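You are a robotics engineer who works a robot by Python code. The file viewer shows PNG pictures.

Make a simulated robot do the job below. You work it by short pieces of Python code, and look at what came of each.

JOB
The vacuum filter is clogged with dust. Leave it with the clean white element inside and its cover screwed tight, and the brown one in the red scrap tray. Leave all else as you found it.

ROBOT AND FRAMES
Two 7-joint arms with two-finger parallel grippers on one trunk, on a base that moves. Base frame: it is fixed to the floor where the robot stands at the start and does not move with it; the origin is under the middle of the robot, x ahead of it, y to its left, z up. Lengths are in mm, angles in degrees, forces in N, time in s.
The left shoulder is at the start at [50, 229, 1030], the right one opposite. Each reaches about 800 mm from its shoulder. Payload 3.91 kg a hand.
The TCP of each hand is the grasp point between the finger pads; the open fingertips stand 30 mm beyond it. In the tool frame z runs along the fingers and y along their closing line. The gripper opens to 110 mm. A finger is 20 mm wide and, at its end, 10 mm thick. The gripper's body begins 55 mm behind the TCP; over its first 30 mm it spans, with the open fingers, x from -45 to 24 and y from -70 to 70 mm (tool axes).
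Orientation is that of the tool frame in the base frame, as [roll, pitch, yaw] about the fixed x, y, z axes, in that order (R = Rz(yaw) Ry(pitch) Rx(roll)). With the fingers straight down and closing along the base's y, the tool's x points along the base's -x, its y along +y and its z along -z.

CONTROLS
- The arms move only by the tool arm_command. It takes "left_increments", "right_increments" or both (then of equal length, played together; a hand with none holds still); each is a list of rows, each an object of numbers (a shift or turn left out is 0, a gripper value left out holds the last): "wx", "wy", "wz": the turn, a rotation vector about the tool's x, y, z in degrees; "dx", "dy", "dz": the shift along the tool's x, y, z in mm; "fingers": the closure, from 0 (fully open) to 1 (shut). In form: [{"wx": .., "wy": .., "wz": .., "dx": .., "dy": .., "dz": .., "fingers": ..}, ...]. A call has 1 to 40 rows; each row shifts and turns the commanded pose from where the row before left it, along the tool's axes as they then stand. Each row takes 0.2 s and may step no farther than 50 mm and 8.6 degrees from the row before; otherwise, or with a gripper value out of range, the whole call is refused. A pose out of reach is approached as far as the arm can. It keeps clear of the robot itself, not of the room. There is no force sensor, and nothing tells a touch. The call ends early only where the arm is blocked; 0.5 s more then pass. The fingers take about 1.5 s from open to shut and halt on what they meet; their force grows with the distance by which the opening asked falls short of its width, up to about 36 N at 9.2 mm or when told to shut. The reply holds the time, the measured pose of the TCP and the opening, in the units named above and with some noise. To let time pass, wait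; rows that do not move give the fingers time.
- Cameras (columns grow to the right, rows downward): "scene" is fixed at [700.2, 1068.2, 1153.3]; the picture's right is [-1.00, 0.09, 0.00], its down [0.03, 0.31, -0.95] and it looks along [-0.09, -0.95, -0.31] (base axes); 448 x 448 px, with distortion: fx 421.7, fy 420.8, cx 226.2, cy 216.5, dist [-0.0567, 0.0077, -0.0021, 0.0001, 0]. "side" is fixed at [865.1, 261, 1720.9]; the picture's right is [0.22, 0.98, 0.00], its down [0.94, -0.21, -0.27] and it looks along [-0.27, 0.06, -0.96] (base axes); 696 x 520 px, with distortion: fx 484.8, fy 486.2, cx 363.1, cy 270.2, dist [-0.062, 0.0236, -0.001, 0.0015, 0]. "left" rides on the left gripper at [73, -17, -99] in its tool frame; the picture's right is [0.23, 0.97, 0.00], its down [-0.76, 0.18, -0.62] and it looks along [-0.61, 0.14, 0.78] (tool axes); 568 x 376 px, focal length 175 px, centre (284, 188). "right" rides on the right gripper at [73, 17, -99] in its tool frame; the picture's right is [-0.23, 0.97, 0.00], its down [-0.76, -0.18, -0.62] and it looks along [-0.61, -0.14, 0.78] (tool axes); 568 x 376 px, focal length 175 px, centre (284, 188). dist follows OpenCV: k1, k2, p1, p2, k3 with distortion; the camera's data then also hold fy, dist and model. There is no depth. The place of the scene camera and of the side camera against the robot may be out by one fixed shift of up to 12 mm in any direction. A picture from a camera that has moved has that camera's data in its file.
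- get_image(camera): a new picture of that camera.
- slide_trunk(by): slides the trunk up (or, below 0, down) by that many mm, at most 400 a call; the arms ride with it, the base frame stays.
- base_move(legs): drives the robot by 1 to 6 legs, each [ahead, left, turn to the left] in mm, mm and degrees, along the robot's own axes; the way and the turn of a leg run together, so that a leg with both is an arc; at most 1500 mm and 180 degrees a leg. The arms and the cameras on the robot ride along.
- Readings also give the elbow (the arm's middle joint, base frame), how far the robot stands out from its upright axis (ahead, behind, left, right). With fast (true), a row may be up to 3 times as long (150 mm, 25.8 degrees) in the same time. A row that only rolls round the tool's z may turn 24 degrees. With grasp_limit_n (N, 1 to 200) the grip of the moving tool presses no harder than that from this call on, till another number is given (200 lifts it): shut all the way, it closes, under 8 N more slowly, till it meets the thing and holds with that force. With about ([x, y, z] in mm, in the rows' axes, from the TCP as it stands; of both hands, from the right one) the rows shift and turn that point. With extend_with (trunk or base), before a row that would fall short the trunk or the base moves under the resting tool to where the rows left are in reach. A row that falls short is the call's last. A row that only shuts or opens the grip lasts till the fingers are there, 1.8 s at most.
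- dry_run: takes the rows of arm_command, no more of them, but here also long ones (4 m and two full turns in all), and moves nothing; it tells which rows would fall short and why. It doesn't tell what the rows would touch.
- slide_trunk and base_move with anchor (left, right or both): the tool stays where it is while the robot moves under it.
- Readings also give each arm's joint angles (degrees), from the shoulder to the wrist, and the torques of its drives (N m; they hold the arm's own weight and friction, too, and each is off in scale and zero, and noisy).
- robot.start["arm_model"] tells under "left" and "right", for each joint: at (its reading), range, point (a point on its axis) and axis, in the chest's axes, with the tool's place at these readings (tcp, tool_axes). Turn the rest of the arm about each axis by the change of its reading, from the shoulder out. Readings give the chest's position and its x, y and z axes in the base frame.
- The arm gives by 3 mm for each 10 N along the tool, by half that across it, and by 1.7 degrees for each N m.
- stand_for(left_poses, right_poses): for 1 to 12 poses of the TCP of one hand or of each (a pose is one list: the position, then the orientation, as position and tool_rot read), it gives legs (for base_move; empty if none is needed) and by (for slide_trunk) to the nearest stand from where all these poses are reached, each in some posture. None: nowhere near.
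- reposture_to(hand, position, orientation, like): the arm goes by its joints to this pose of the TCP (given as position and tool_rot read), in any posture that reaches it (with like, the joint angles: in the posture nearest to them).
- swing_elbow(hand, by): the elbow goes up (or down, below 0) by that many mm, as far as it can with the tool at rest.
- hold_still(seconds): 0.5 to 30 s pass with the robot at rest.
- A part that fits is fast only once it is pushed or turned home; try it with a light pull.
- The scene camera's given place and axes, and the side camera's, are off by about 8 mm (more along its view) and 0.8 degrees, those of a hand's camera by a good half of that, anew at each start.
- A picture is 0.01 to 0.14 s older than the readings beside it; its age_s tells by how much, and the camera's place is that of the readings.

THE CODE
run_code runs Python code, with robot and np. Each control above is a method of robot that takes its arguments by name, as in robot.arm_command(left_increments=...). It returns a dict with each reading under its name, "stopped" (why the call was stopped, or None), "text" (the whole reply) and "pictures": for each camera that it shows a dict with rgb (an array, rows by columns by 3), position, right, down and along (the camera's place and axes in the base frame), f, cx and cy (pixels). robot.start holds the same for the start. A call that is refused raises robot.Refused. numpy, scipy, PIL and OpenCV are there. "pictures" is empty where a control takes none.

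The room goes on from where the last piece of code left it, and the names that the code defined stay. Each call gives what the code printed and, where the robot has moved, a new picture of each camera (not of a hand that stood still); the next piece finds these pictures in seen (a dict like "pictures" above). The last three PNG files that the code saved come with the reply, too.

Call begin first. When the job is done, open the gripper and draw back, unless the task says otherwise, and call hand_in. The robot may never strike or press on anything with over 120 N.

Request:
begin()

```text
The code runs in /workdir/runs/start0.
t: 0.0
left_position: [320.3, 351.1, 1030.6]
left_tool_rot: [-180.0, 0.0, -179.9]
left_opening: 110.2
left_joint angles: [5.3, 121.7, 15.1, 117.0, 127.4, -92.2, 30.6]
left_joint torques: [5.1, 7.2, 5.29, -3.13, 0.0, 0.01, 0.03]
left_elbow: [53.0, 489.8, 1198.5]
right_position: [414.5, 39.2, 1070.1]
right_tool_rot: [179.9, 0.1, -180.0]
right_opening: 110.2
right_joint angles: [120.3, 4.8, -87.1, 75.1, -61.7, 102.2, -105.9]
right_joint torques: [17.4, 2.13, 5.07, -2.66, 0.13, 0.06, -0.02]
right_elbow: [317.5, -235.6, 1186.5]
trunk travel left (down, up): [-250.0, 253.0]
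robot x, y, heading: [1.5, 0.3, 0.0]
stands out: [459.0, 295.0, 564.0, 295.0]
chest position: [-0.2, 0.4, 1029.6]
chest axes: [[1.0, 0.0, 0.0], [0.0, 1.0, 0.0], [0.0, 0.0, 1.0]]
at 0 s; pictures: scene, right, left, side
```

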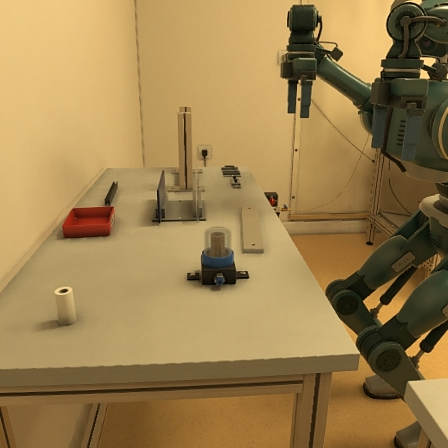

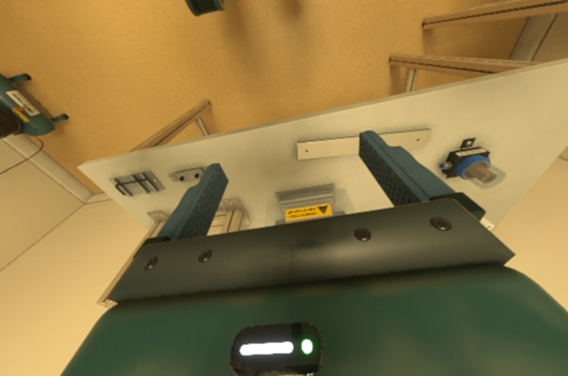

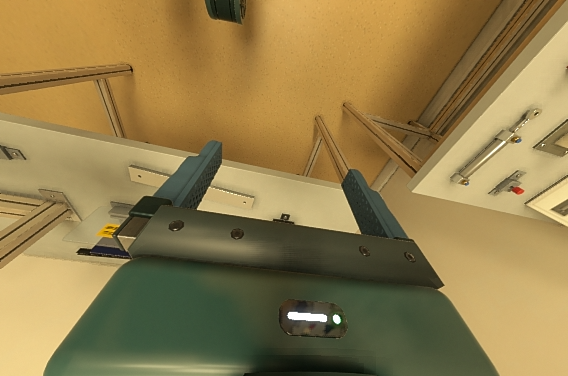

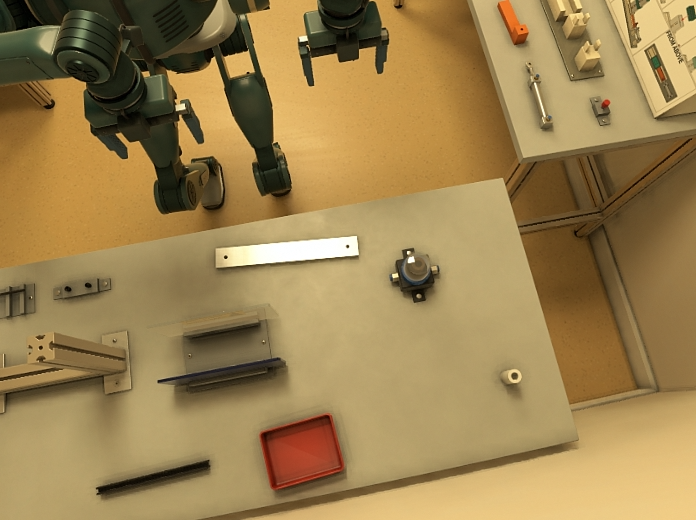

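```python
import numpy as np, cv2, json
from PIL import Image
S=robot.start
print(S.keys())
for k,v in S['pictures'].items():
    print(k,{a:(b if a!='rgb' else b.shape) for a,b in v.items()})
print(json.dumps(S['arm_model'],default=str))
def crop(p,box,s,name):
    im=Image.fromarray(p['rgb']).crop(box)
    im=im.resize((im.width*s,im.height*s),Image.BICUBIC); im.save(name)
crop(S['pictures']['scene'],(170,205,270,305),8,'a.png')
crop(S['pictures']['side'],(370,225,470,325),8,'b.png')
crop(S['pictures']['right'],(420,115,520,215),8,'c.png')
```

```text
dict_keys(['stopped', 'text', 't', 'left_position', 'left_tool_rot', 'left_opening', 'left_joint angles', 'left_joint torques', 'left_elbow', 'right_position', 'right_tool_rot', 'right_opening', 'right_joint angles', 'right_joint torques', 'right_elbow', 'trunk travel left (down, up)', 'robot x, y, heading', 'stands out', 'chest position', 'chest axes', 'pictures', 'arm_model'])
scene {'position': array([ 700.2, 1068.2, 1153.3]), 'right': array([-0.9959,  0.0901,  0.    ]), 'down': array([ 0.0277,  0.3067, -0.9514]), 'along': array([-0.0857, -0.9475, -0.3079]), 'f': 421.7, 'cx': 226.2, 'cy': 216.5, 'fy': 420.8, 'dist': array([-0.0567,  0.0077, -0.0021,  0.0001,  0.    ]), 'model': 'radial', 'age_s': 0.055, 'rgb': (448, 448, 3)}
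right {'position': array([ 340.4,   56.4, 1168.4]), 'right': array([0.2282, 0.9736, 0.002 ]), 'down': array([ 0.7604, -0.1795,  0.6242]), 'along': array([ 0.608 , -0.1409, -0.7813]), 'f': 174.6, 'cx': 284.0, 'cy': 188.0, 'age_s': 0.041, 'rgb': (376, 568, 3)}
left {'position': array([ 246.1,  334.3, 1131.4]), 'right': array([-2.278e-01,  9.737e-01,  1.000e-04]), 'down': array([0.7616, 0.1781, 0.6231]), 'along': array([ 0.6066,  0.1421, -0.7821]), 'f': 174.6, 'cx': 284.0, 'cy': 188.0, 'age_s': 0.032, 'rgb': (376, 568, 3)}
side {'position': array([ 865.1,  261. , 1720.9]), 'right': array([0.2152, 0.9766, 0.    ]), 'down': array([ 0.9392, -0.207 , -0.274 ]), 'along': array([-0.2676,  0.059 , -0.9617]), 'f': 484.8, 'cx': 363.1, 'cy': 270.2, 'fy': 486.2, 'dist': array([-0.062 ,  0.0236, -0.001 ,  0.0015,  0.    ]), 'model': 'radial', 'age_s': 0.054, 'rgb': (520, 696, 3)}
{"left": {"at": [5.31, 121.74, 15.07, 117.02, 127.43, -92.16, 30.58], "range": [[-66.0, 170.0], [-23.0, 147.0], [-147.0, 147.0], [2.0, 144.0], [-164.0, 164.0], [-115.0, 115.0], [-172.0, 172.0]], "point": [[50.0, 164.6, 0.0], [50.0, 229.0, 0.0], [45.5, 308.1, 48.7], [53.7, 489.9, 168.6], [144.0, 455.0, 184.4], [319.5, 351.3, 192.1], [319.5, 351.3, 137.1]], "axis": [[0.0, -1.0, 0.0], [0.9957, 0.0, 0.0925], [0.0487, -0.8504, -0.5239], [0.3349, 0.508, -0.7936], [-0.8604, 0.5082, -0.0377], [-0.5086, -0.861, 0.0], [-0.0001, 0.0, 1.0]], "slides": [false, false, false, false, false, false, false], "tcp": [319.6, 351.3, 2.1], "tool_axes": [[-1.0, -0.0002, -0.0001], [-0.0002, 1.0, 0.0], [0.0001, 0.0, -1.0]]}, "right": {"at": [120.27, 4.85, -87.11, 75.11, -61.7, 102.18, -105.86], "range": [[-66.0, 170.0], [-23.0, 147.0], [-147.0, 147.0], [2.0, 144.0], [-164.0, 164.0], [-115.0, 115.0], [-172.0, 172.0]], "point": [[50.0, -164.6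, 0.0], [50.0, -229.0, 0.0], [130.0, -236.9, 46.7], [317.7, -235.3, 157.4], [359.7, -151.8, 187.1], [414.2, 40.0, 230.4], [414.2, 40.0, 175.4]], "axis": [[0.0, -1.0, 0.0], [0.5041, 0.0, -0.8637], [0.8606, -0.0845, 0.5023], [-0.5071, -0.0502, 0.8604], [0.267, 0.94, 0.2122], [-0.962, 0.2732, 0.0], [0.0004, 0.0012, -1.0]], "slides": [false, false, false, false, false, false, false], "tcp": [414.3, 40.2, 40.4], "tool_axes": [[-1.0, -0.0001, -0.0004], [-0.0001, 1.0, 0.0012], [0.0004, 0.0012, -1.0]]}}
at 0 s; pictures: a.png, b.png, c.png
```

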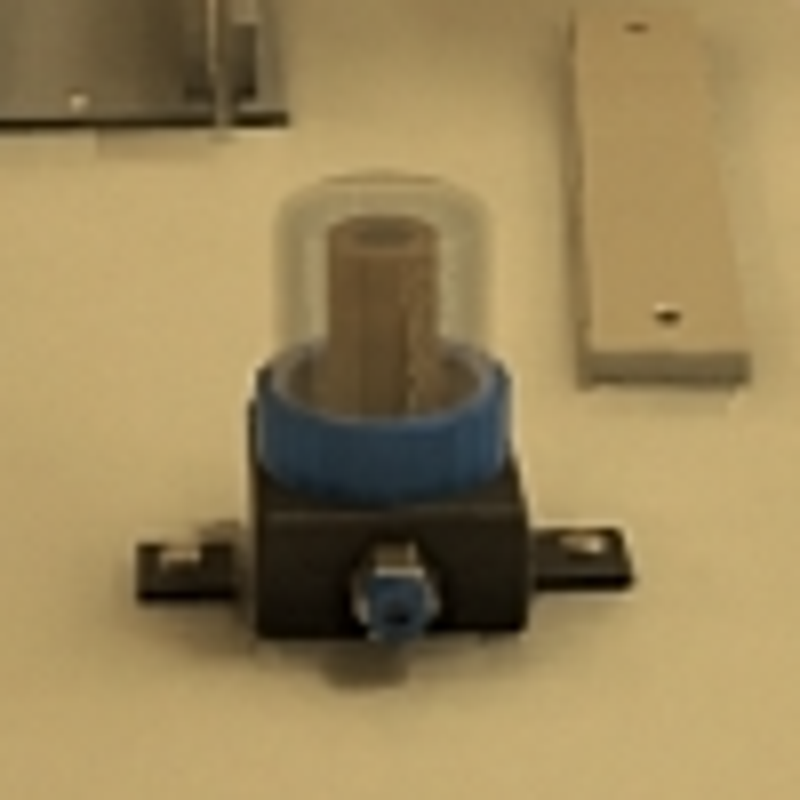

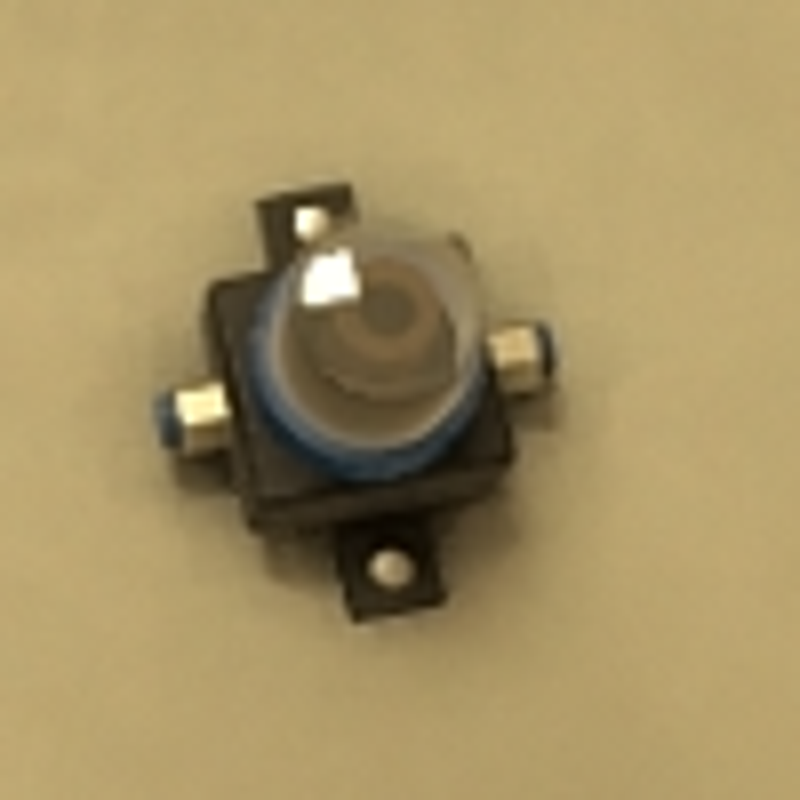

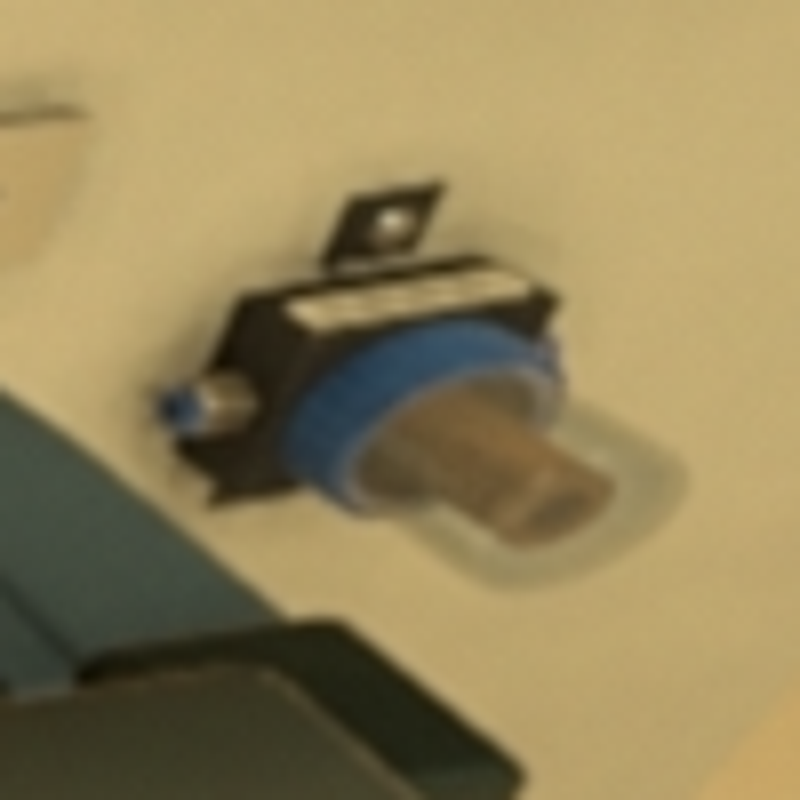

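```python
from scipy.spatial.transform import Rotation as Rot
def Kd(p):
    K=np.array([[p['f'],0,p['cx']],[0,p.get('fy',p['f']),p['cy']],[0,0,1.]])
    return K,np.array(p.get('dist',np.zeros(5)),float)
def Rc(p): return np.array([p['right'],p['down'],p['along']],float)
def ray(p,uv):
    K,d=Kd(p)
    x=cv2.undistortPoints(np.array([[uv]],float),K,d)[0,0]
    v=Rc(p).T@np.array([x[0],x[1],1.]); return np.array(p['position'],float),v/np.linalg.norm(v)
def proj(p,X):
    K,d=Kd(p); X=np.atleast_2d(np.array(X,float))
    Xc=(X-p['position'])@Rc(p).T
    uv=cv2.projectPoints(Xc,np.zeros(3),np.zeros(3),K,d)[0][:,0]
    return uv
def tri(*obs):
    A=np.zeros((3,3));b=np.zeros(3);rs=[]
    for p,uv in obs:
        o,v=ray(p,uv);M=np.eye(3)-np.outer(v,v);A+=M;b+=M@o;rs.append((o,M))
    X=np.linalg.solve(A,b)
    return X.round(1),[round(float(np.linalg.norm(M@(X-o))),1) for o,M in rs]
def onz(p,uv,z):
    o,v=ray(p,uv);return (o+v*(z-o[2])/v[2]).round(1)
P=S['pictures'];sc=P['scene'];sd=P['side'];rc=P['right']
print('bolt near robot',tri((sc,(170+585/8,205+542/8)),(sd,(370+312/8,225+222/8)),(rc,(420+392/8,115+224/8))))
print('bolt near robot',tri((sc,(170+585/8,205+542/8)),(sd,(370+312/8,225+222/8))))
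print('bolt far',tri((sc,(170+180/8,205+555/8)),(sd,(370+390/8,225+568/8))))
print('elem top',tri((sc,(170+383/8,205+233/8)),(sd,(370+388/8,225+310/8)),(rc,(420+562/8,115+512/8))))
print('white top',tri((sc,(64,290.5)),(sd,(514.5,376.5))))
print('table corner',tri((sc,(359,355)),(sd,(503,178))))
print('tray', tri((sc,(110,222)),(sd,(331,414))),tri((sc,(63,224)),(sd,(344,470))))
crop(sc,(30,265,100,335),10,'a.png')
crop(sd,(480,345,550,415),10,'b.png')
crop(sc,(40,150,270,270),4,'c.png')
```

```text
bolt near robot (array([598.7, 406.6, 823.9]), [14.8, 4.5, 15.4])
bolt near robot (array([607.7, 408.5, 836.2]), [3.5, 3.5])
bolt far (array([694.5, 406.4, 835.8]), [4.3, 4.3])
elem top (array([643.7, 407.9, 896.6]), [15.1, 2.8, 15.8])
white top (array([874.8, 527.4, 875.2]), [3.9, 3.9])
table corner (array([489.1, 636.8, 823.7]), [2.9, 2.9])
tray (array([866.3, 206.2, 868.2]), [3.2, 3.2]) (array([961.1, 209.9, 867.6]), [5.6, 5.6])
at 0 s; pictures: a.png, b.png, c.png
```

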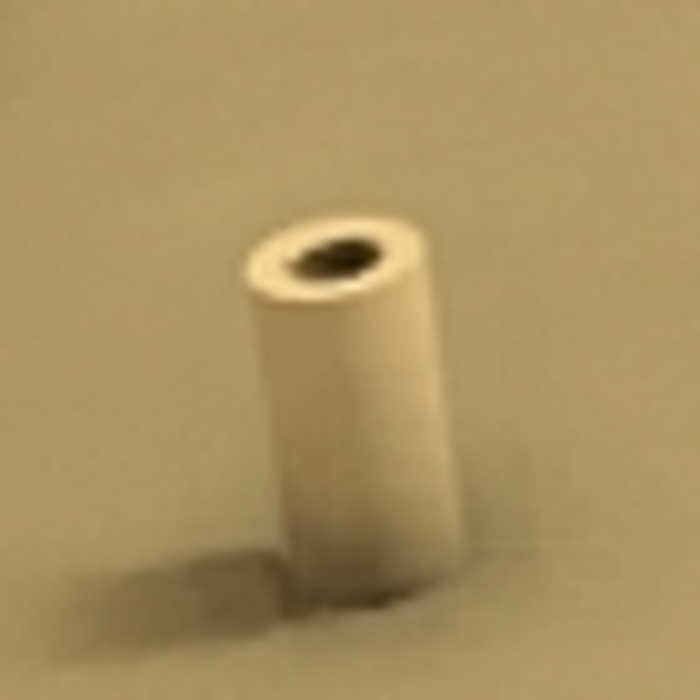

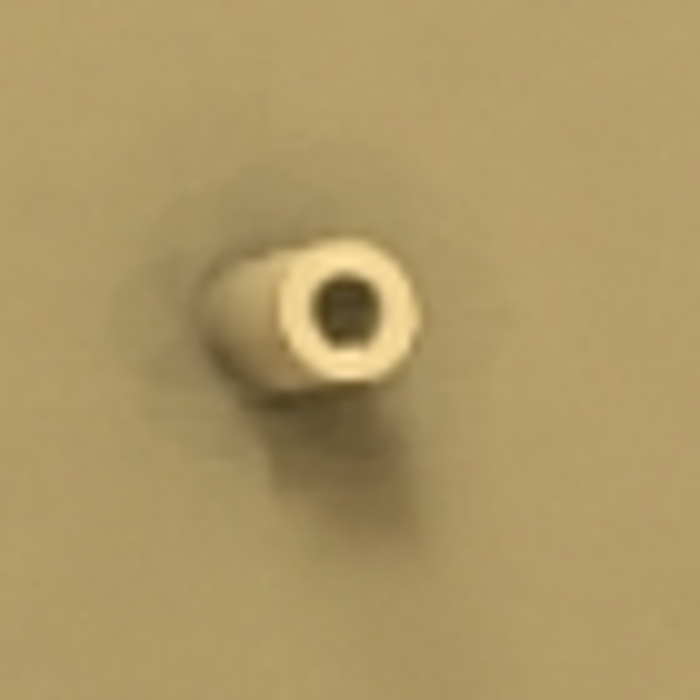

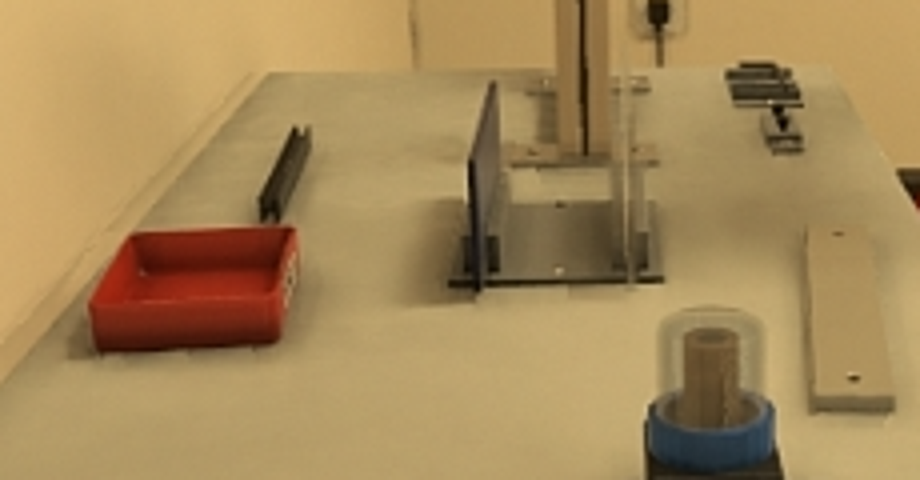

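```python
for n,uv in dict(c=(503,178),e=(0,267),f=(578,440),g=(200,519),t1=(260,433),t2=(331,414),t3=(344,470),t4=(273,489),o1=(521,160),o2=(468,0),o3=(695,131),pl1=(158,381),pl2=(282,358),gl1=(150,327),gl2=(272,304)).items():
    print(n,onz(sd,uv,826))
print(robot.stand_for(left_poses=[[650,407,900,180,0,180]]))
print(robot.stand_for(left_poses=[[650,407,900,180,0,180],[650,407,1000,180,0,180],[875,527,865,180,0,180]]))
print(robot.stand_for(left_poses=[[650,407,900,180,0,180],[650,407,1000,180,0,180],[875,527,865,180,0,180],[915,145,880,180,0,180]]))
crop(sd,(560,0,696,140),6,'a.png')
crop(sd,(60,0,330,230),4,'b.png')
crop(sc,(280,150,448,448),3,'c.png')
```

```text
c [487.  636.7 826. ]
e [ 455.  -387.3  826. ]
f [1003.2  620.4  826. ]
g [986.9 -51.8 826. ]
t1 [868.6  73.2 826. ]
t2 [863.1 202.8 826. ]
t3 [960.1 205.9 826. ]
t4 [964.8  79.6 826. ]
o1 [455.6 685.6 826. ]
o2 [ 31.6 694.3 826. ]
o3 [ 467.1 1078.1  826. ]
pl1 [740.7 -95.9 826. ]
pl2 [747.1 134.7 826. ]
gl1 [ 638.2 -100.1  826. ]
gl2 [643.7 133.6 826. ]
{'stopped': None, 'text': 'legs: [[150.0, 0.0, 0.0]]\nby: 0.0', 'legs': [[150.0, 0.0, 0.0]], 'by': 0.0, 'pictures': {}}
{'stopped': None, 'text': 'legs: [[300.0, 225.0, 0.0], [0.0, 0.0, -15.0]]\nby: 0.0', 'legs': [[300.0, 225.0, 0.0], [0.0, 0.0, -15.0]], 'by': 0.0, 'pictures': {}}
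{'stopped': None, 'text': 'legs: [[225.0, 225.0, 0.0], [0.0, 0.0, -60.0]]\nby: 0.0', 'legs': [[225.0, 225.0, 0.0], [0.0, 0.0, -60.0]], 'by': 0.0, 'pictures': {}}
at 0 s; pictures: scene, side, a.png, b.png, c.png
```

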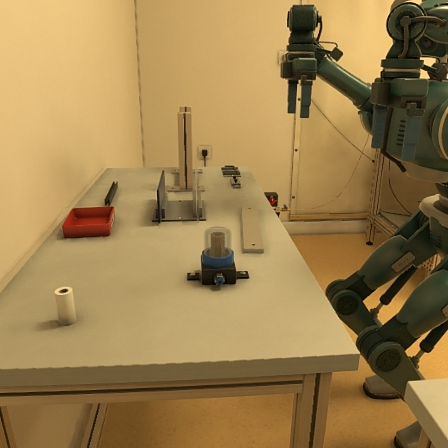

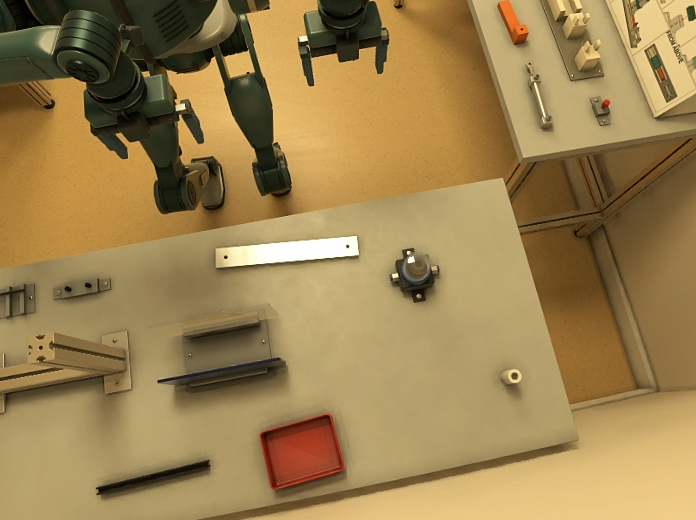

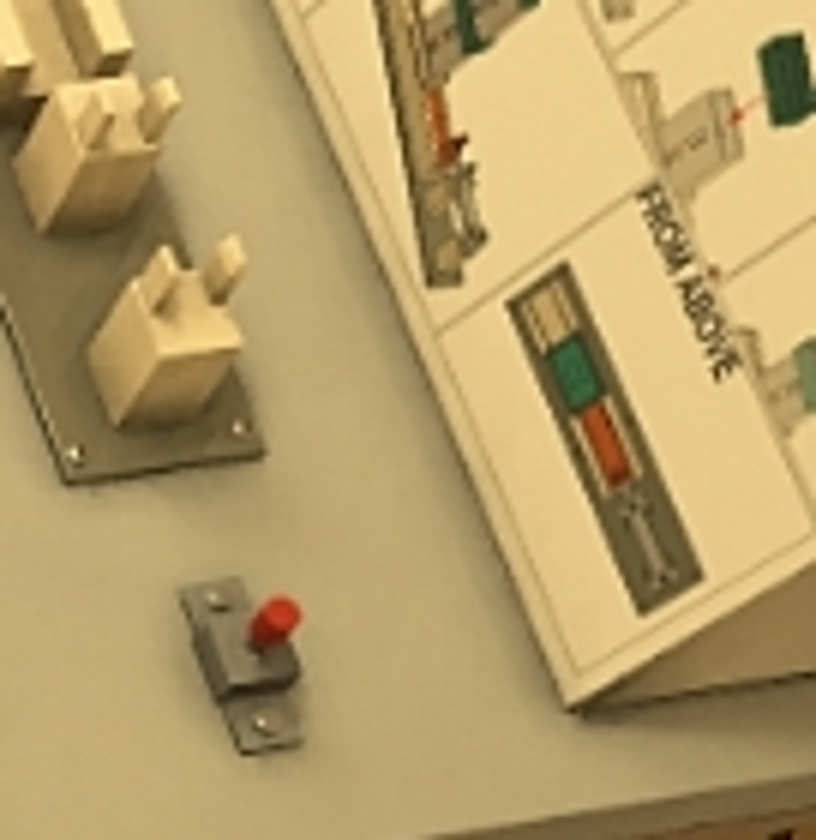

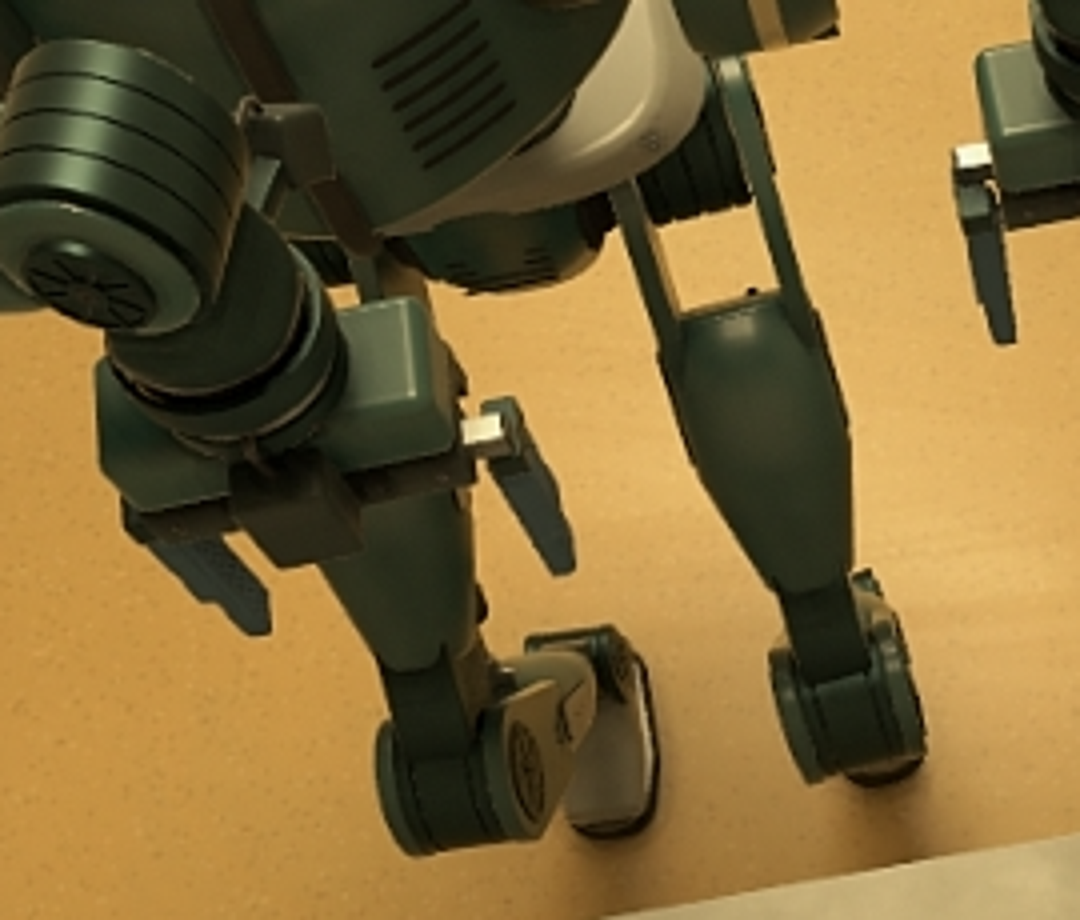

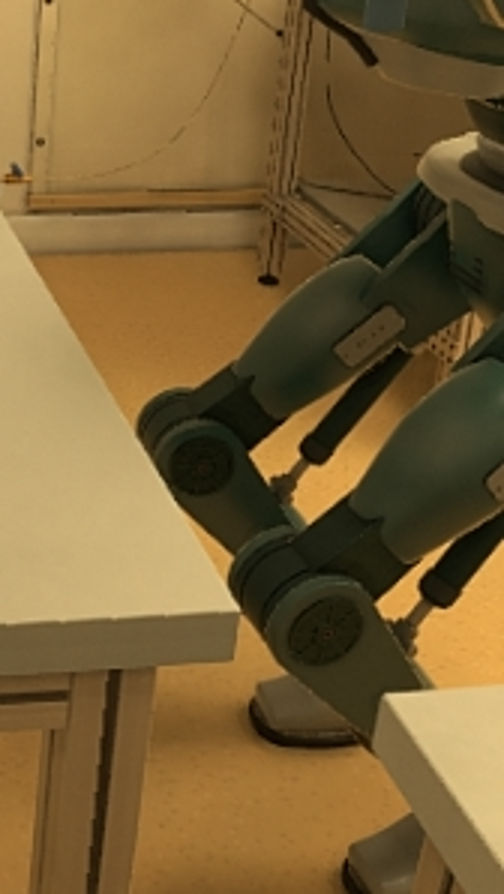

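```python
r=robot.base_move(legs=[[0,200,0],[0,0,-30]])
print(r['text'])
```

```text
t: 4.0
left_position: [451.9, 346.4, 1030.5]
left_tool_rot: [-180.0, 0.0, 150.1]
left_opening: 110.2
left_joint angles: [5.3, 121.8, 15.1, 117.0, 127.4, -92.2, 30.6]
left_joint torques: [5.59, 6.87, 5.15, -2.99, -0.01, 0.04, 0.04]
left_elbow: [290.9, 597.9, 1196.2]
right_position: [379.2, 29.6, 1071.1]
right_tool_rot: [179.9, 0.0, 150.2]
right_opening: 110.2
right_joint angles: [120.3, 4.9, -87.1, 75.1, -61.7, 102.2, -105.9]
right_joint torques: [17.6, 1.88, 4.99, -3.43, 0.03, 0.1, -0.07]
right_elbow: [159.1, -158.7, 1186.4]
trunk travel left (down, up): [-250.0, 253.0]
robot x, y, heading: [-1.4, 199.5, -30.0]
stands out: [459.0, 295.0, 564.0, 295.0]
chest position: [-0.9, 200.4, 1029.9]
chest axes: [[0.8666, -0.4989, 0.0001], [0.4989, 0.8666, -0.0002], [0.0, 0.0002, 1.0]]
at 4 s; pictures: scene, right, left, side
```

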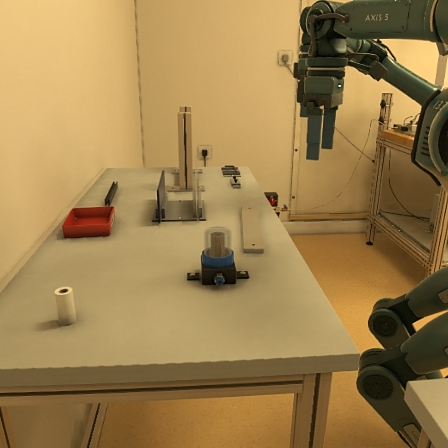

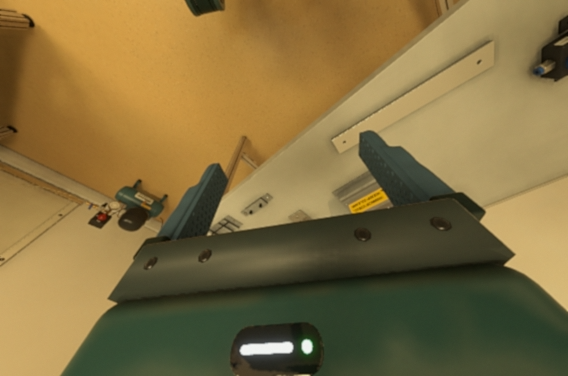

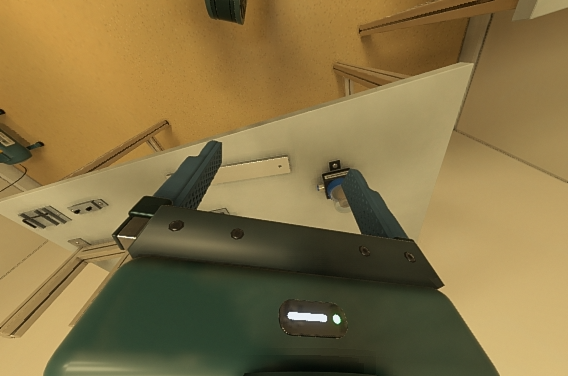

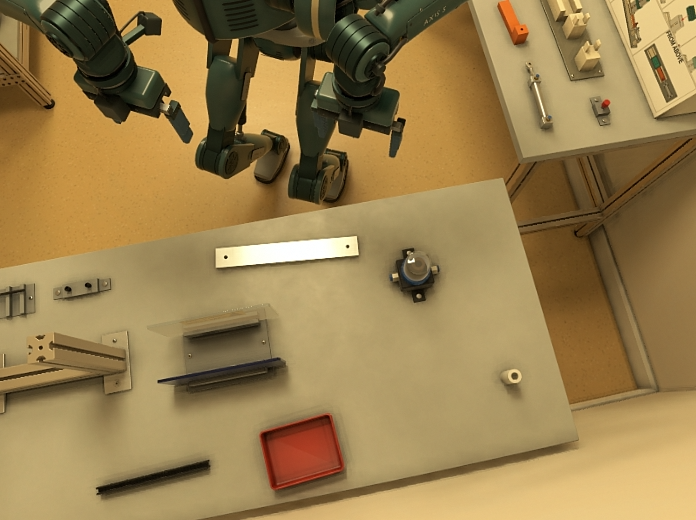

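```python
ALL=[dict(seen)]
r=robot.base_move(legs=[[138,80,0]])
print(r['text'])
```

```text
t: 5.6
left_position: [611.9, 347.3, 1031.1]
left_tool_rot: [-180.0, 0.0, 150.1]
left_opening: 110.2
left_joint angles: [5.3, 121.8, 15.1, 117.0, 127.4, -92.2, 30.6]
left_joint torques: [5.38, 7.07, 5.31, -3.18, -0.01, 0.03, 0.03]
left_elbow: [452.9, 601.5, 1198.7]
right_position: [540.1, 29.2, 1071.6]
right_tool_rot: [179.9, 0.0, 150.2]
right_opening: 110.2
right_joint angles: [120.3, 4.8, -87.1, 75.1, -61.7, 102.2, -105.9]
right_joint torques: [17.59, 2.75, 5.19, -2.58, 0.03, 0.01, -0.01]
right_elbow: [317.8, -162.7, 1187.1]
trunk travel left (down, up): [-250.0, 253.0]
robot x, y, heading: [159.9, 201.7, -29.8]
stands out: [459.0, 295.0, 564.0, 295.0]
chest position: [160.9, 202.2, 1030.4]
chest axes: [[0.8667, -0.4987, -0.0002], [0.4987, 0.8667, -0.0002], [0.0003, 0.0001, 1.0]]
at 6 s; pictures: scene, right, left, side
```

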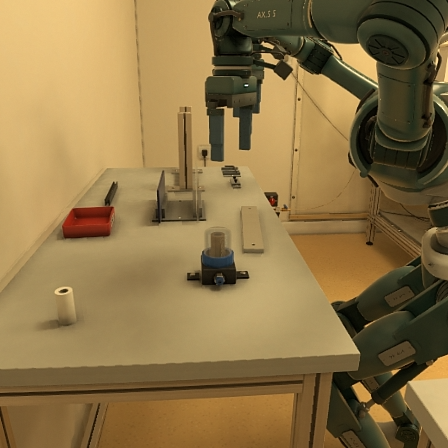

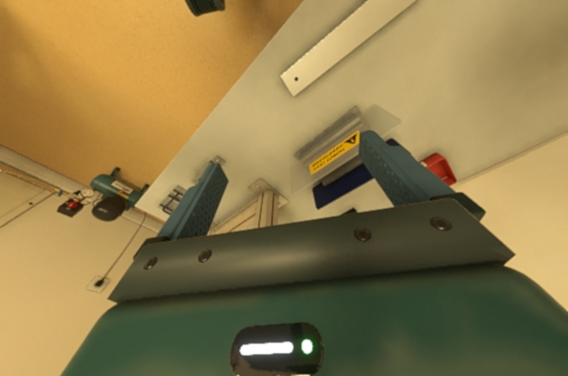

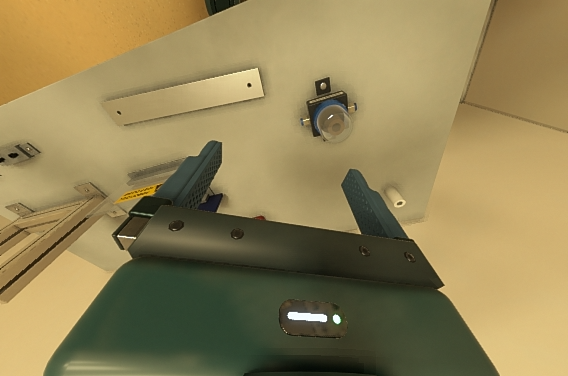

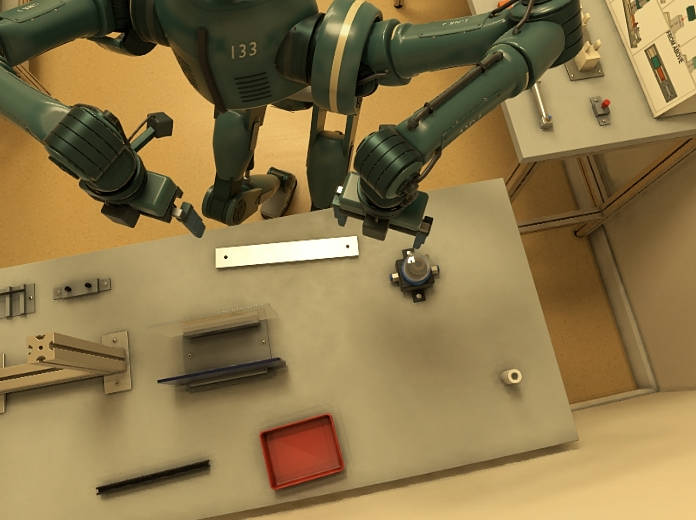

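```python
LAST={'r':r}
def pose(h,r=None):
    r=r or LAST['r']
    return np.array(r[h+'_position'],float),Rot.from_euler('xyz',r[h+'_tool_rot'],degrees=True)
def Rd(yaw,tilt=0):
    # fingers down, camera on the side opposite to heading yaw; tilt leans the fingers toward heading
    return Rot.from_euler('z',yaw,degrees=True)*Rot.from_euler('y',-tilt,degrees=True)*Rot.from_euler('xyz',[180,0,180],degrees=True)
CMD={h:pose(h) for h in('left','right')}
def mkrows(p0,R0,p1,R1,step=25,astep=6,n=None):
    p1=np.array(p1,float)
    rv=(R0.inv()*R1).as_rotvec(degrees=True)
    n=n or max(1,int(np.ceil(max(np.linalg.norm(p1-p0)/step,np.linalg.norm(rv)/astep))))
    rows=[];R=R0
    for i in range(n):
        d=R.inv().apply((p1-p0)/n);w=rv/n
        rows.append(dict(dx=float(d[0]),dy=float(d[1]),dz=float(d[2]),wx=float(w[0]),wy=float(w[1]),wz=float(w[2])))
        R=R*Rot.from_rotvec(w,degrees=True)
    return rows
def show(h,r=None):
    r=r or LAST['r']
    print('t',r['t'],h,r[h+'_position'],r[h+'_tool_rot'],'open',r[h+'_opening'],'q',r[h+'_joint angles'],'tau',r[h+'_joint torques'],'STOP:'+str(r['stopped']) if r['stopped'] else '')
def send(h,rows,**kw):
    for i in range(0,len(rows),40):
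        r=robot.arm_command(**{h+'_increments':rows[i:i+40]},**kw);LAST['r']=r
        if r['stopped']: print(r['text']);break
    return r
def go(h,p,R=None,step=25,astep=6,quiet=False,**kw):
    p0,R0=CMD[h]; R=R0 if R is None else R
    r=send(h,mkrows(p0,R0,p,R,step,astep),**kw)
    CMD[h]=(np.array(p,float),R) if not r['stopped'] else pose(h)
    if not quiet:
        pm,Rm=pose(h); show(h); print('   err',(pm-p).round(1),(Rm*R.inv()).as_rotvec(degrees=True).round(2))
    return r
def snap(cam):
    r=robot.get_image(camera=cam);p=dict(r['pictures'][cam]);p['r']={k:v for k,v in r.items() if k!='pictures'};return p
ALL.append(dict(seen))
r=go('left',[650,407,1020],Rd(0))
print(r['text']); print(r['pictures'].keys())
q=robot.get_image(camera='left');print(q.keys(),q['text'])
```

```text
t 7.2 left [650.7, 406.7, 1020.0] [-179.8, -0.1, -179.7] open 110.2 q [13.8, 119.3, 0.3, 110.5, 122.3, -93.4, 48.2] tau [4.18, 8.9, 6.09, -2.52, 0.0, 0.08, 0.0] 
   err [ 0.7 -0.3  0. ] [-0.2  0.1  0.3]
t: 7.2
left_position: [650.7, 406.7, 1020.0]
left_tool_rot: [-179.8, -0.1, -179.7]
left_opening: 110.2
left_joint angles: [13.8, 119.3, 0.3, 110.5, 122.3, -93.4, 48.2]
left_joint torques: [4.18, 8.9, 6.09, -2.52, 0.0, 0.08, 0.0]
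left_elbow: [437.7, 618.2, 1182.3]
right_position: [540.5, 29.0, 1071.7]
right_tool_rot: [179.9, 0.0, 150.2]
right_opening: 110.2
right_joint angles: [120.3, 4.9, -87.1, 75.1, -61.7, 102.2, -105.9]
right_joint torques: [17.3, 1.41, 5.27, -2.85, 0.08, 0.01, 0.01]
right_elbow: [320.4, -163.4, 1185.6]
left joints allow a turn about the tool's z of: [230.0, -140.0]
trunk travel left (down, up): [-250.0, 253.0]
robot x, y, heading: [160.5, 203.4, -30.0]
stands out: [459.0, 295.0, 569.0, 295.0]
chest position: [161.3, 202.1, 1030.4]
chest axes: [[0.8667, -0.4988, 0.0], [0.4988, 0.8667, 0.0001], [0.0, -0.0001, 1.0]]
dict_keys([])
dict_keys(['stopped', 'text', 'taken', 'pictures']) taken
at 7 s; pictures: scene, left, side
```

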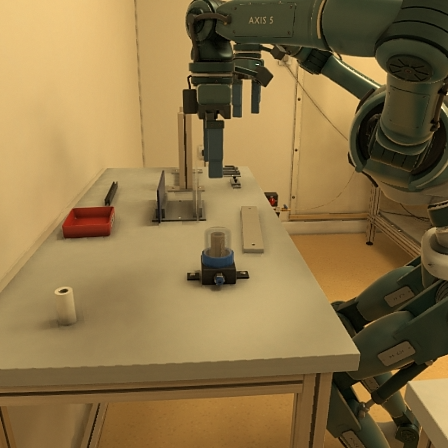

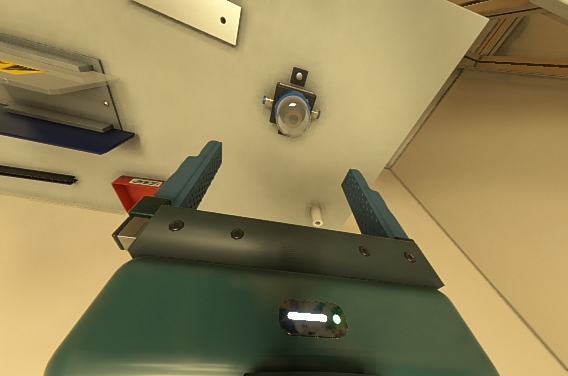

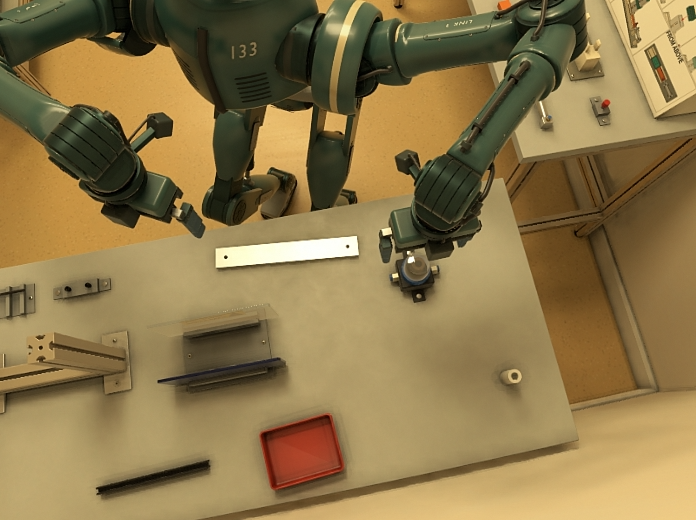

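```python
def snap(cam):
    p=dict(robot.get_image(camera=cam)['pictures'][cam]);p['r']={k:v for k,v in LAST['r'].items() if k!='pictures'};return p
def settle(s=0.5):
    LAST['r']=robot.hold_still(seconds=s);return LAST['r']
V=[]
def view(p,R,h='left'):
    go(h,p,R,quiet=True);settle();show(h)
    v=snap(h);v['scene']=snap('scene');v['side']=snap('side');V.append(v);return v
view([650,407,980],Rd(0))
view([650,407,980],Rd(55))
view([650,407,980],Rd(110))
view([650,407,980],Rd(-60))
view([650,407,980],Rd(-120))
view([650,407,980],Rd(-180))
def sheet(ims,cols,name):
    h,w=ims[0].shape[:2];rows=(len(ims)+cols-1)//cols
    o=np.zeros((rows*h,cols*w,3),np.uint8)
    for i,m in enumerate(ims):o[i//cols*h:(i//cols+1)*h,i%cols*w:(i%cols+1)*w]=m
    Image.fromarray(o).save(name)
sheet([v['rgb'] for v in V],2,'a.png')
```

```text
t 8.6 left [650.9, 407.0, 980.9] [-179.9, -0.1, -179.8] open 110.2 q [14.8, 116.0, -4.8, 114.6, 117.6, -89.3, 49.9] tau [4.54, 8.58, 6.03, -2.46, 0.05, 0.0, 0.03] 
t 11.4 left [650.5, 406.5, 980.8] [179.9, -0.1, -125.2] open 110.2 q [12.1, 126.4, -9.7, 114.7, 124.7, -80.0, 99.2] tau [5.18, 7.71, 5.57, -3.0, 0.0, 0.03, -0.01] 
t 14.4 left [650.6, 407.0, 981.1] [179.8, -0.2, -69.9] open 110.2 q [10.4, 132.6, -12.6, 114.6, 129.6, -74.8, 150.2] tau [4.99, 8.02, 5.12, -3.37, 0.0, 0.04, -0.01] 
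t 21.6 left [649.8, 407.2, 981.3] [-179.8, -0.1, 120.2] open 110.2 q [15.8, 106.4, 1.1, 114.6, 112.1, -98.7, -5.7] tau [4.55, 8.89, 6.29, -1.92, 0.01, 0.01, 0.03] 
t 24.5 left [649.6, 406.9, 981.5] [-179.9, -0.1, 60.0] open 110.2 q [15.8, 105.1, 1.8, 115.0, 111.0, -99.7, -65.3] tau [5.37, 8.88, 6.16, -1.79, -0.02, 0.01, 0.07] 
t 27.5 left [650.1, 406.4, 980.8] [-179.8, 0.1, 0.0] open 110.2 q [15.4, 104.0, 3.0, 114.9, 110.4, -100.9, -124.8] tau [4.85, 9.42, 6.11, -1.73, -0.02, 0.04, 0.06]
at 27 s; pictures: scene, left, side, a.png
```

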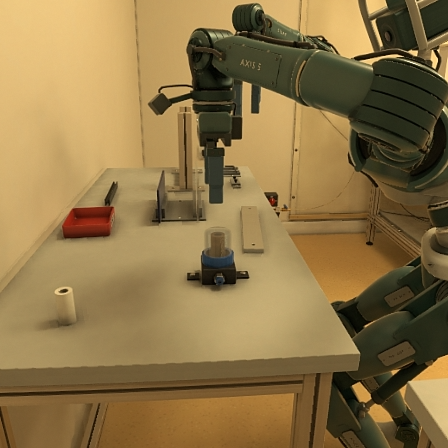

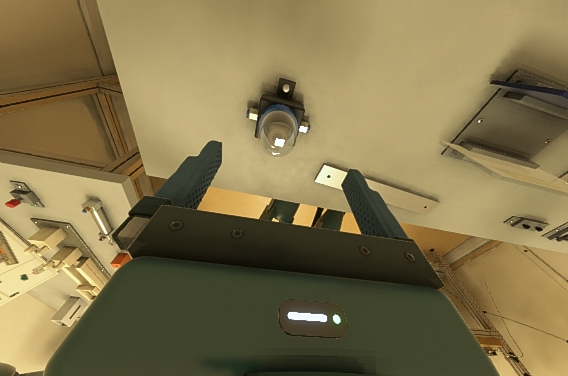

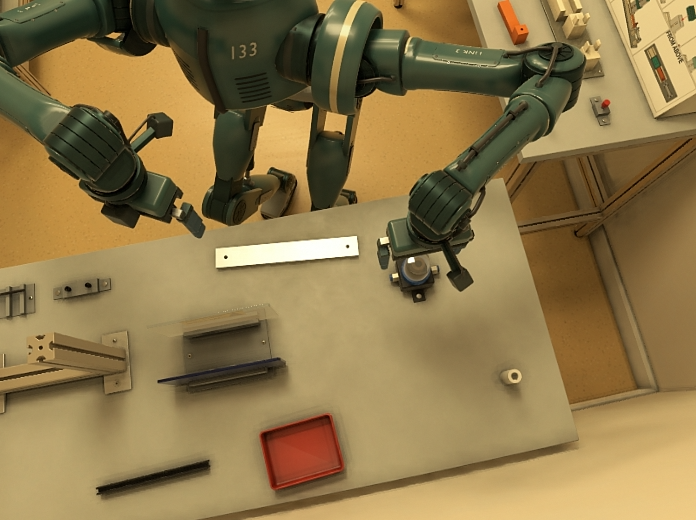

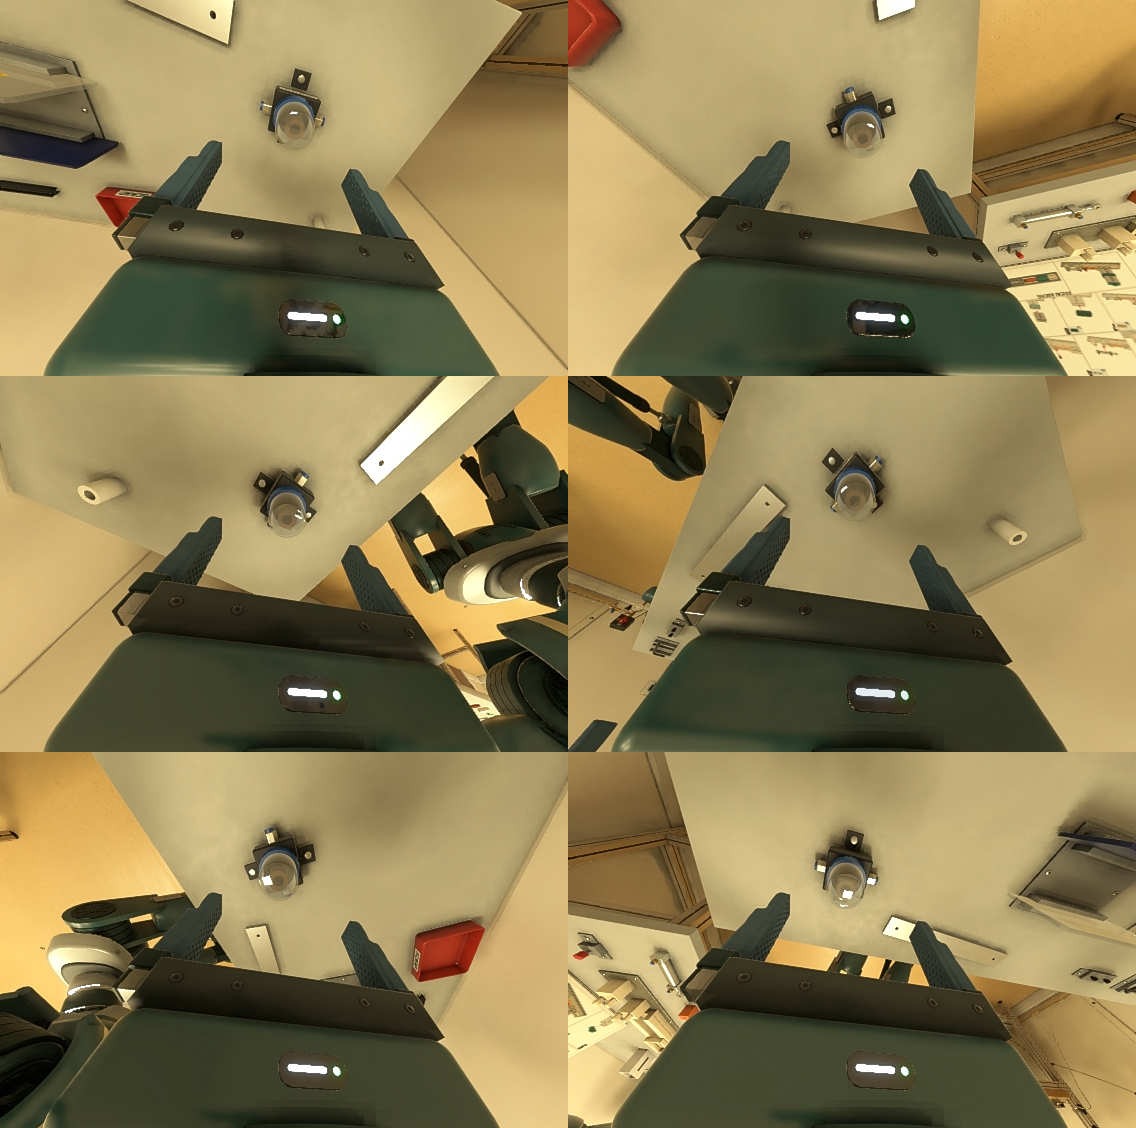

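```python
go('left',[650,407,990],Rd(-90),quiet=True)
view([650,470,960],Rd(-90,30))
go('left',[620,430,990],Rd(-30,10),quiet=True)
view([600,407,960],Rd(0,25))
view([600,407,915],Rd(0,35))
go('left',[600,407,990],Rd(0,10),quiet=True)
view([720,450,1000],Rd(0,0))
sheet([v['rgb'] for v in V[6:]],2,'a.png')
def cr(p,c,half,s):
    x,y=int(round(c[0]))-half,int(round(c[1]))-half
    im=Image.fromarray(p['rgb']).crop((x,y,x+2*half,y+2*half)).resize((2*half*s,2*half*s),Image.BICUBIC)
    return np.array(im),(x,y)
F=np.array([650,407,870.])
o=[cr(v,proj(v,F)[0],70,5) for v in V[6:10]]
print([b for a,b in o]);sheet([a for a,b in o],2,'b.png')
```

```text
t 32.8 left [649.9, 469.1, 959.8] [180.0, 30.1, 90.5] open 110.2 q [53.1, 119.6, -52.3, 107.6, 135.8, -77.3, -69.3] tau [1.02, 6.08, 6.89, -1.54, 0.41, 0.17, 0.08] 
t 37.7 left [599.7, 407.4, 961.4] [-179.7, 25.1, -179.8] open 110.2 q [38.9, 132.8, -28.2, 143.6, 101.3, -61.7, 63.1] tau [1.14, 5.02, 4.45, -3.32, -0.3, 0.2, -0.02] 
t 38.6 left [600.5, 406.5, 959.5] [-179.7, 25.0, -179.9] open 110.2 q [38.8, 132.7, -28.4, 143.7, 101.0, -61.6, 63.2] tau [0.68, 5.44, 4.43, -3.18, -0.34, 0.22, 0.01] 
t 42.3 left [732.7, 450.1, 1022.6] [179.9, -9.8, -179.6] open 110.2 q [-10.3, 126.4, 4.3, 81.6, 130.7, -97.1, 26.1] tau [8.02, 9.94, 5.4, -2.85, 0.06, -0.1, 0.05] 
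[(212, 65), (213, 66), (214, 68), (189, -11)]
at 42 s; pictures: scene, left, side, a.png, b.png
```

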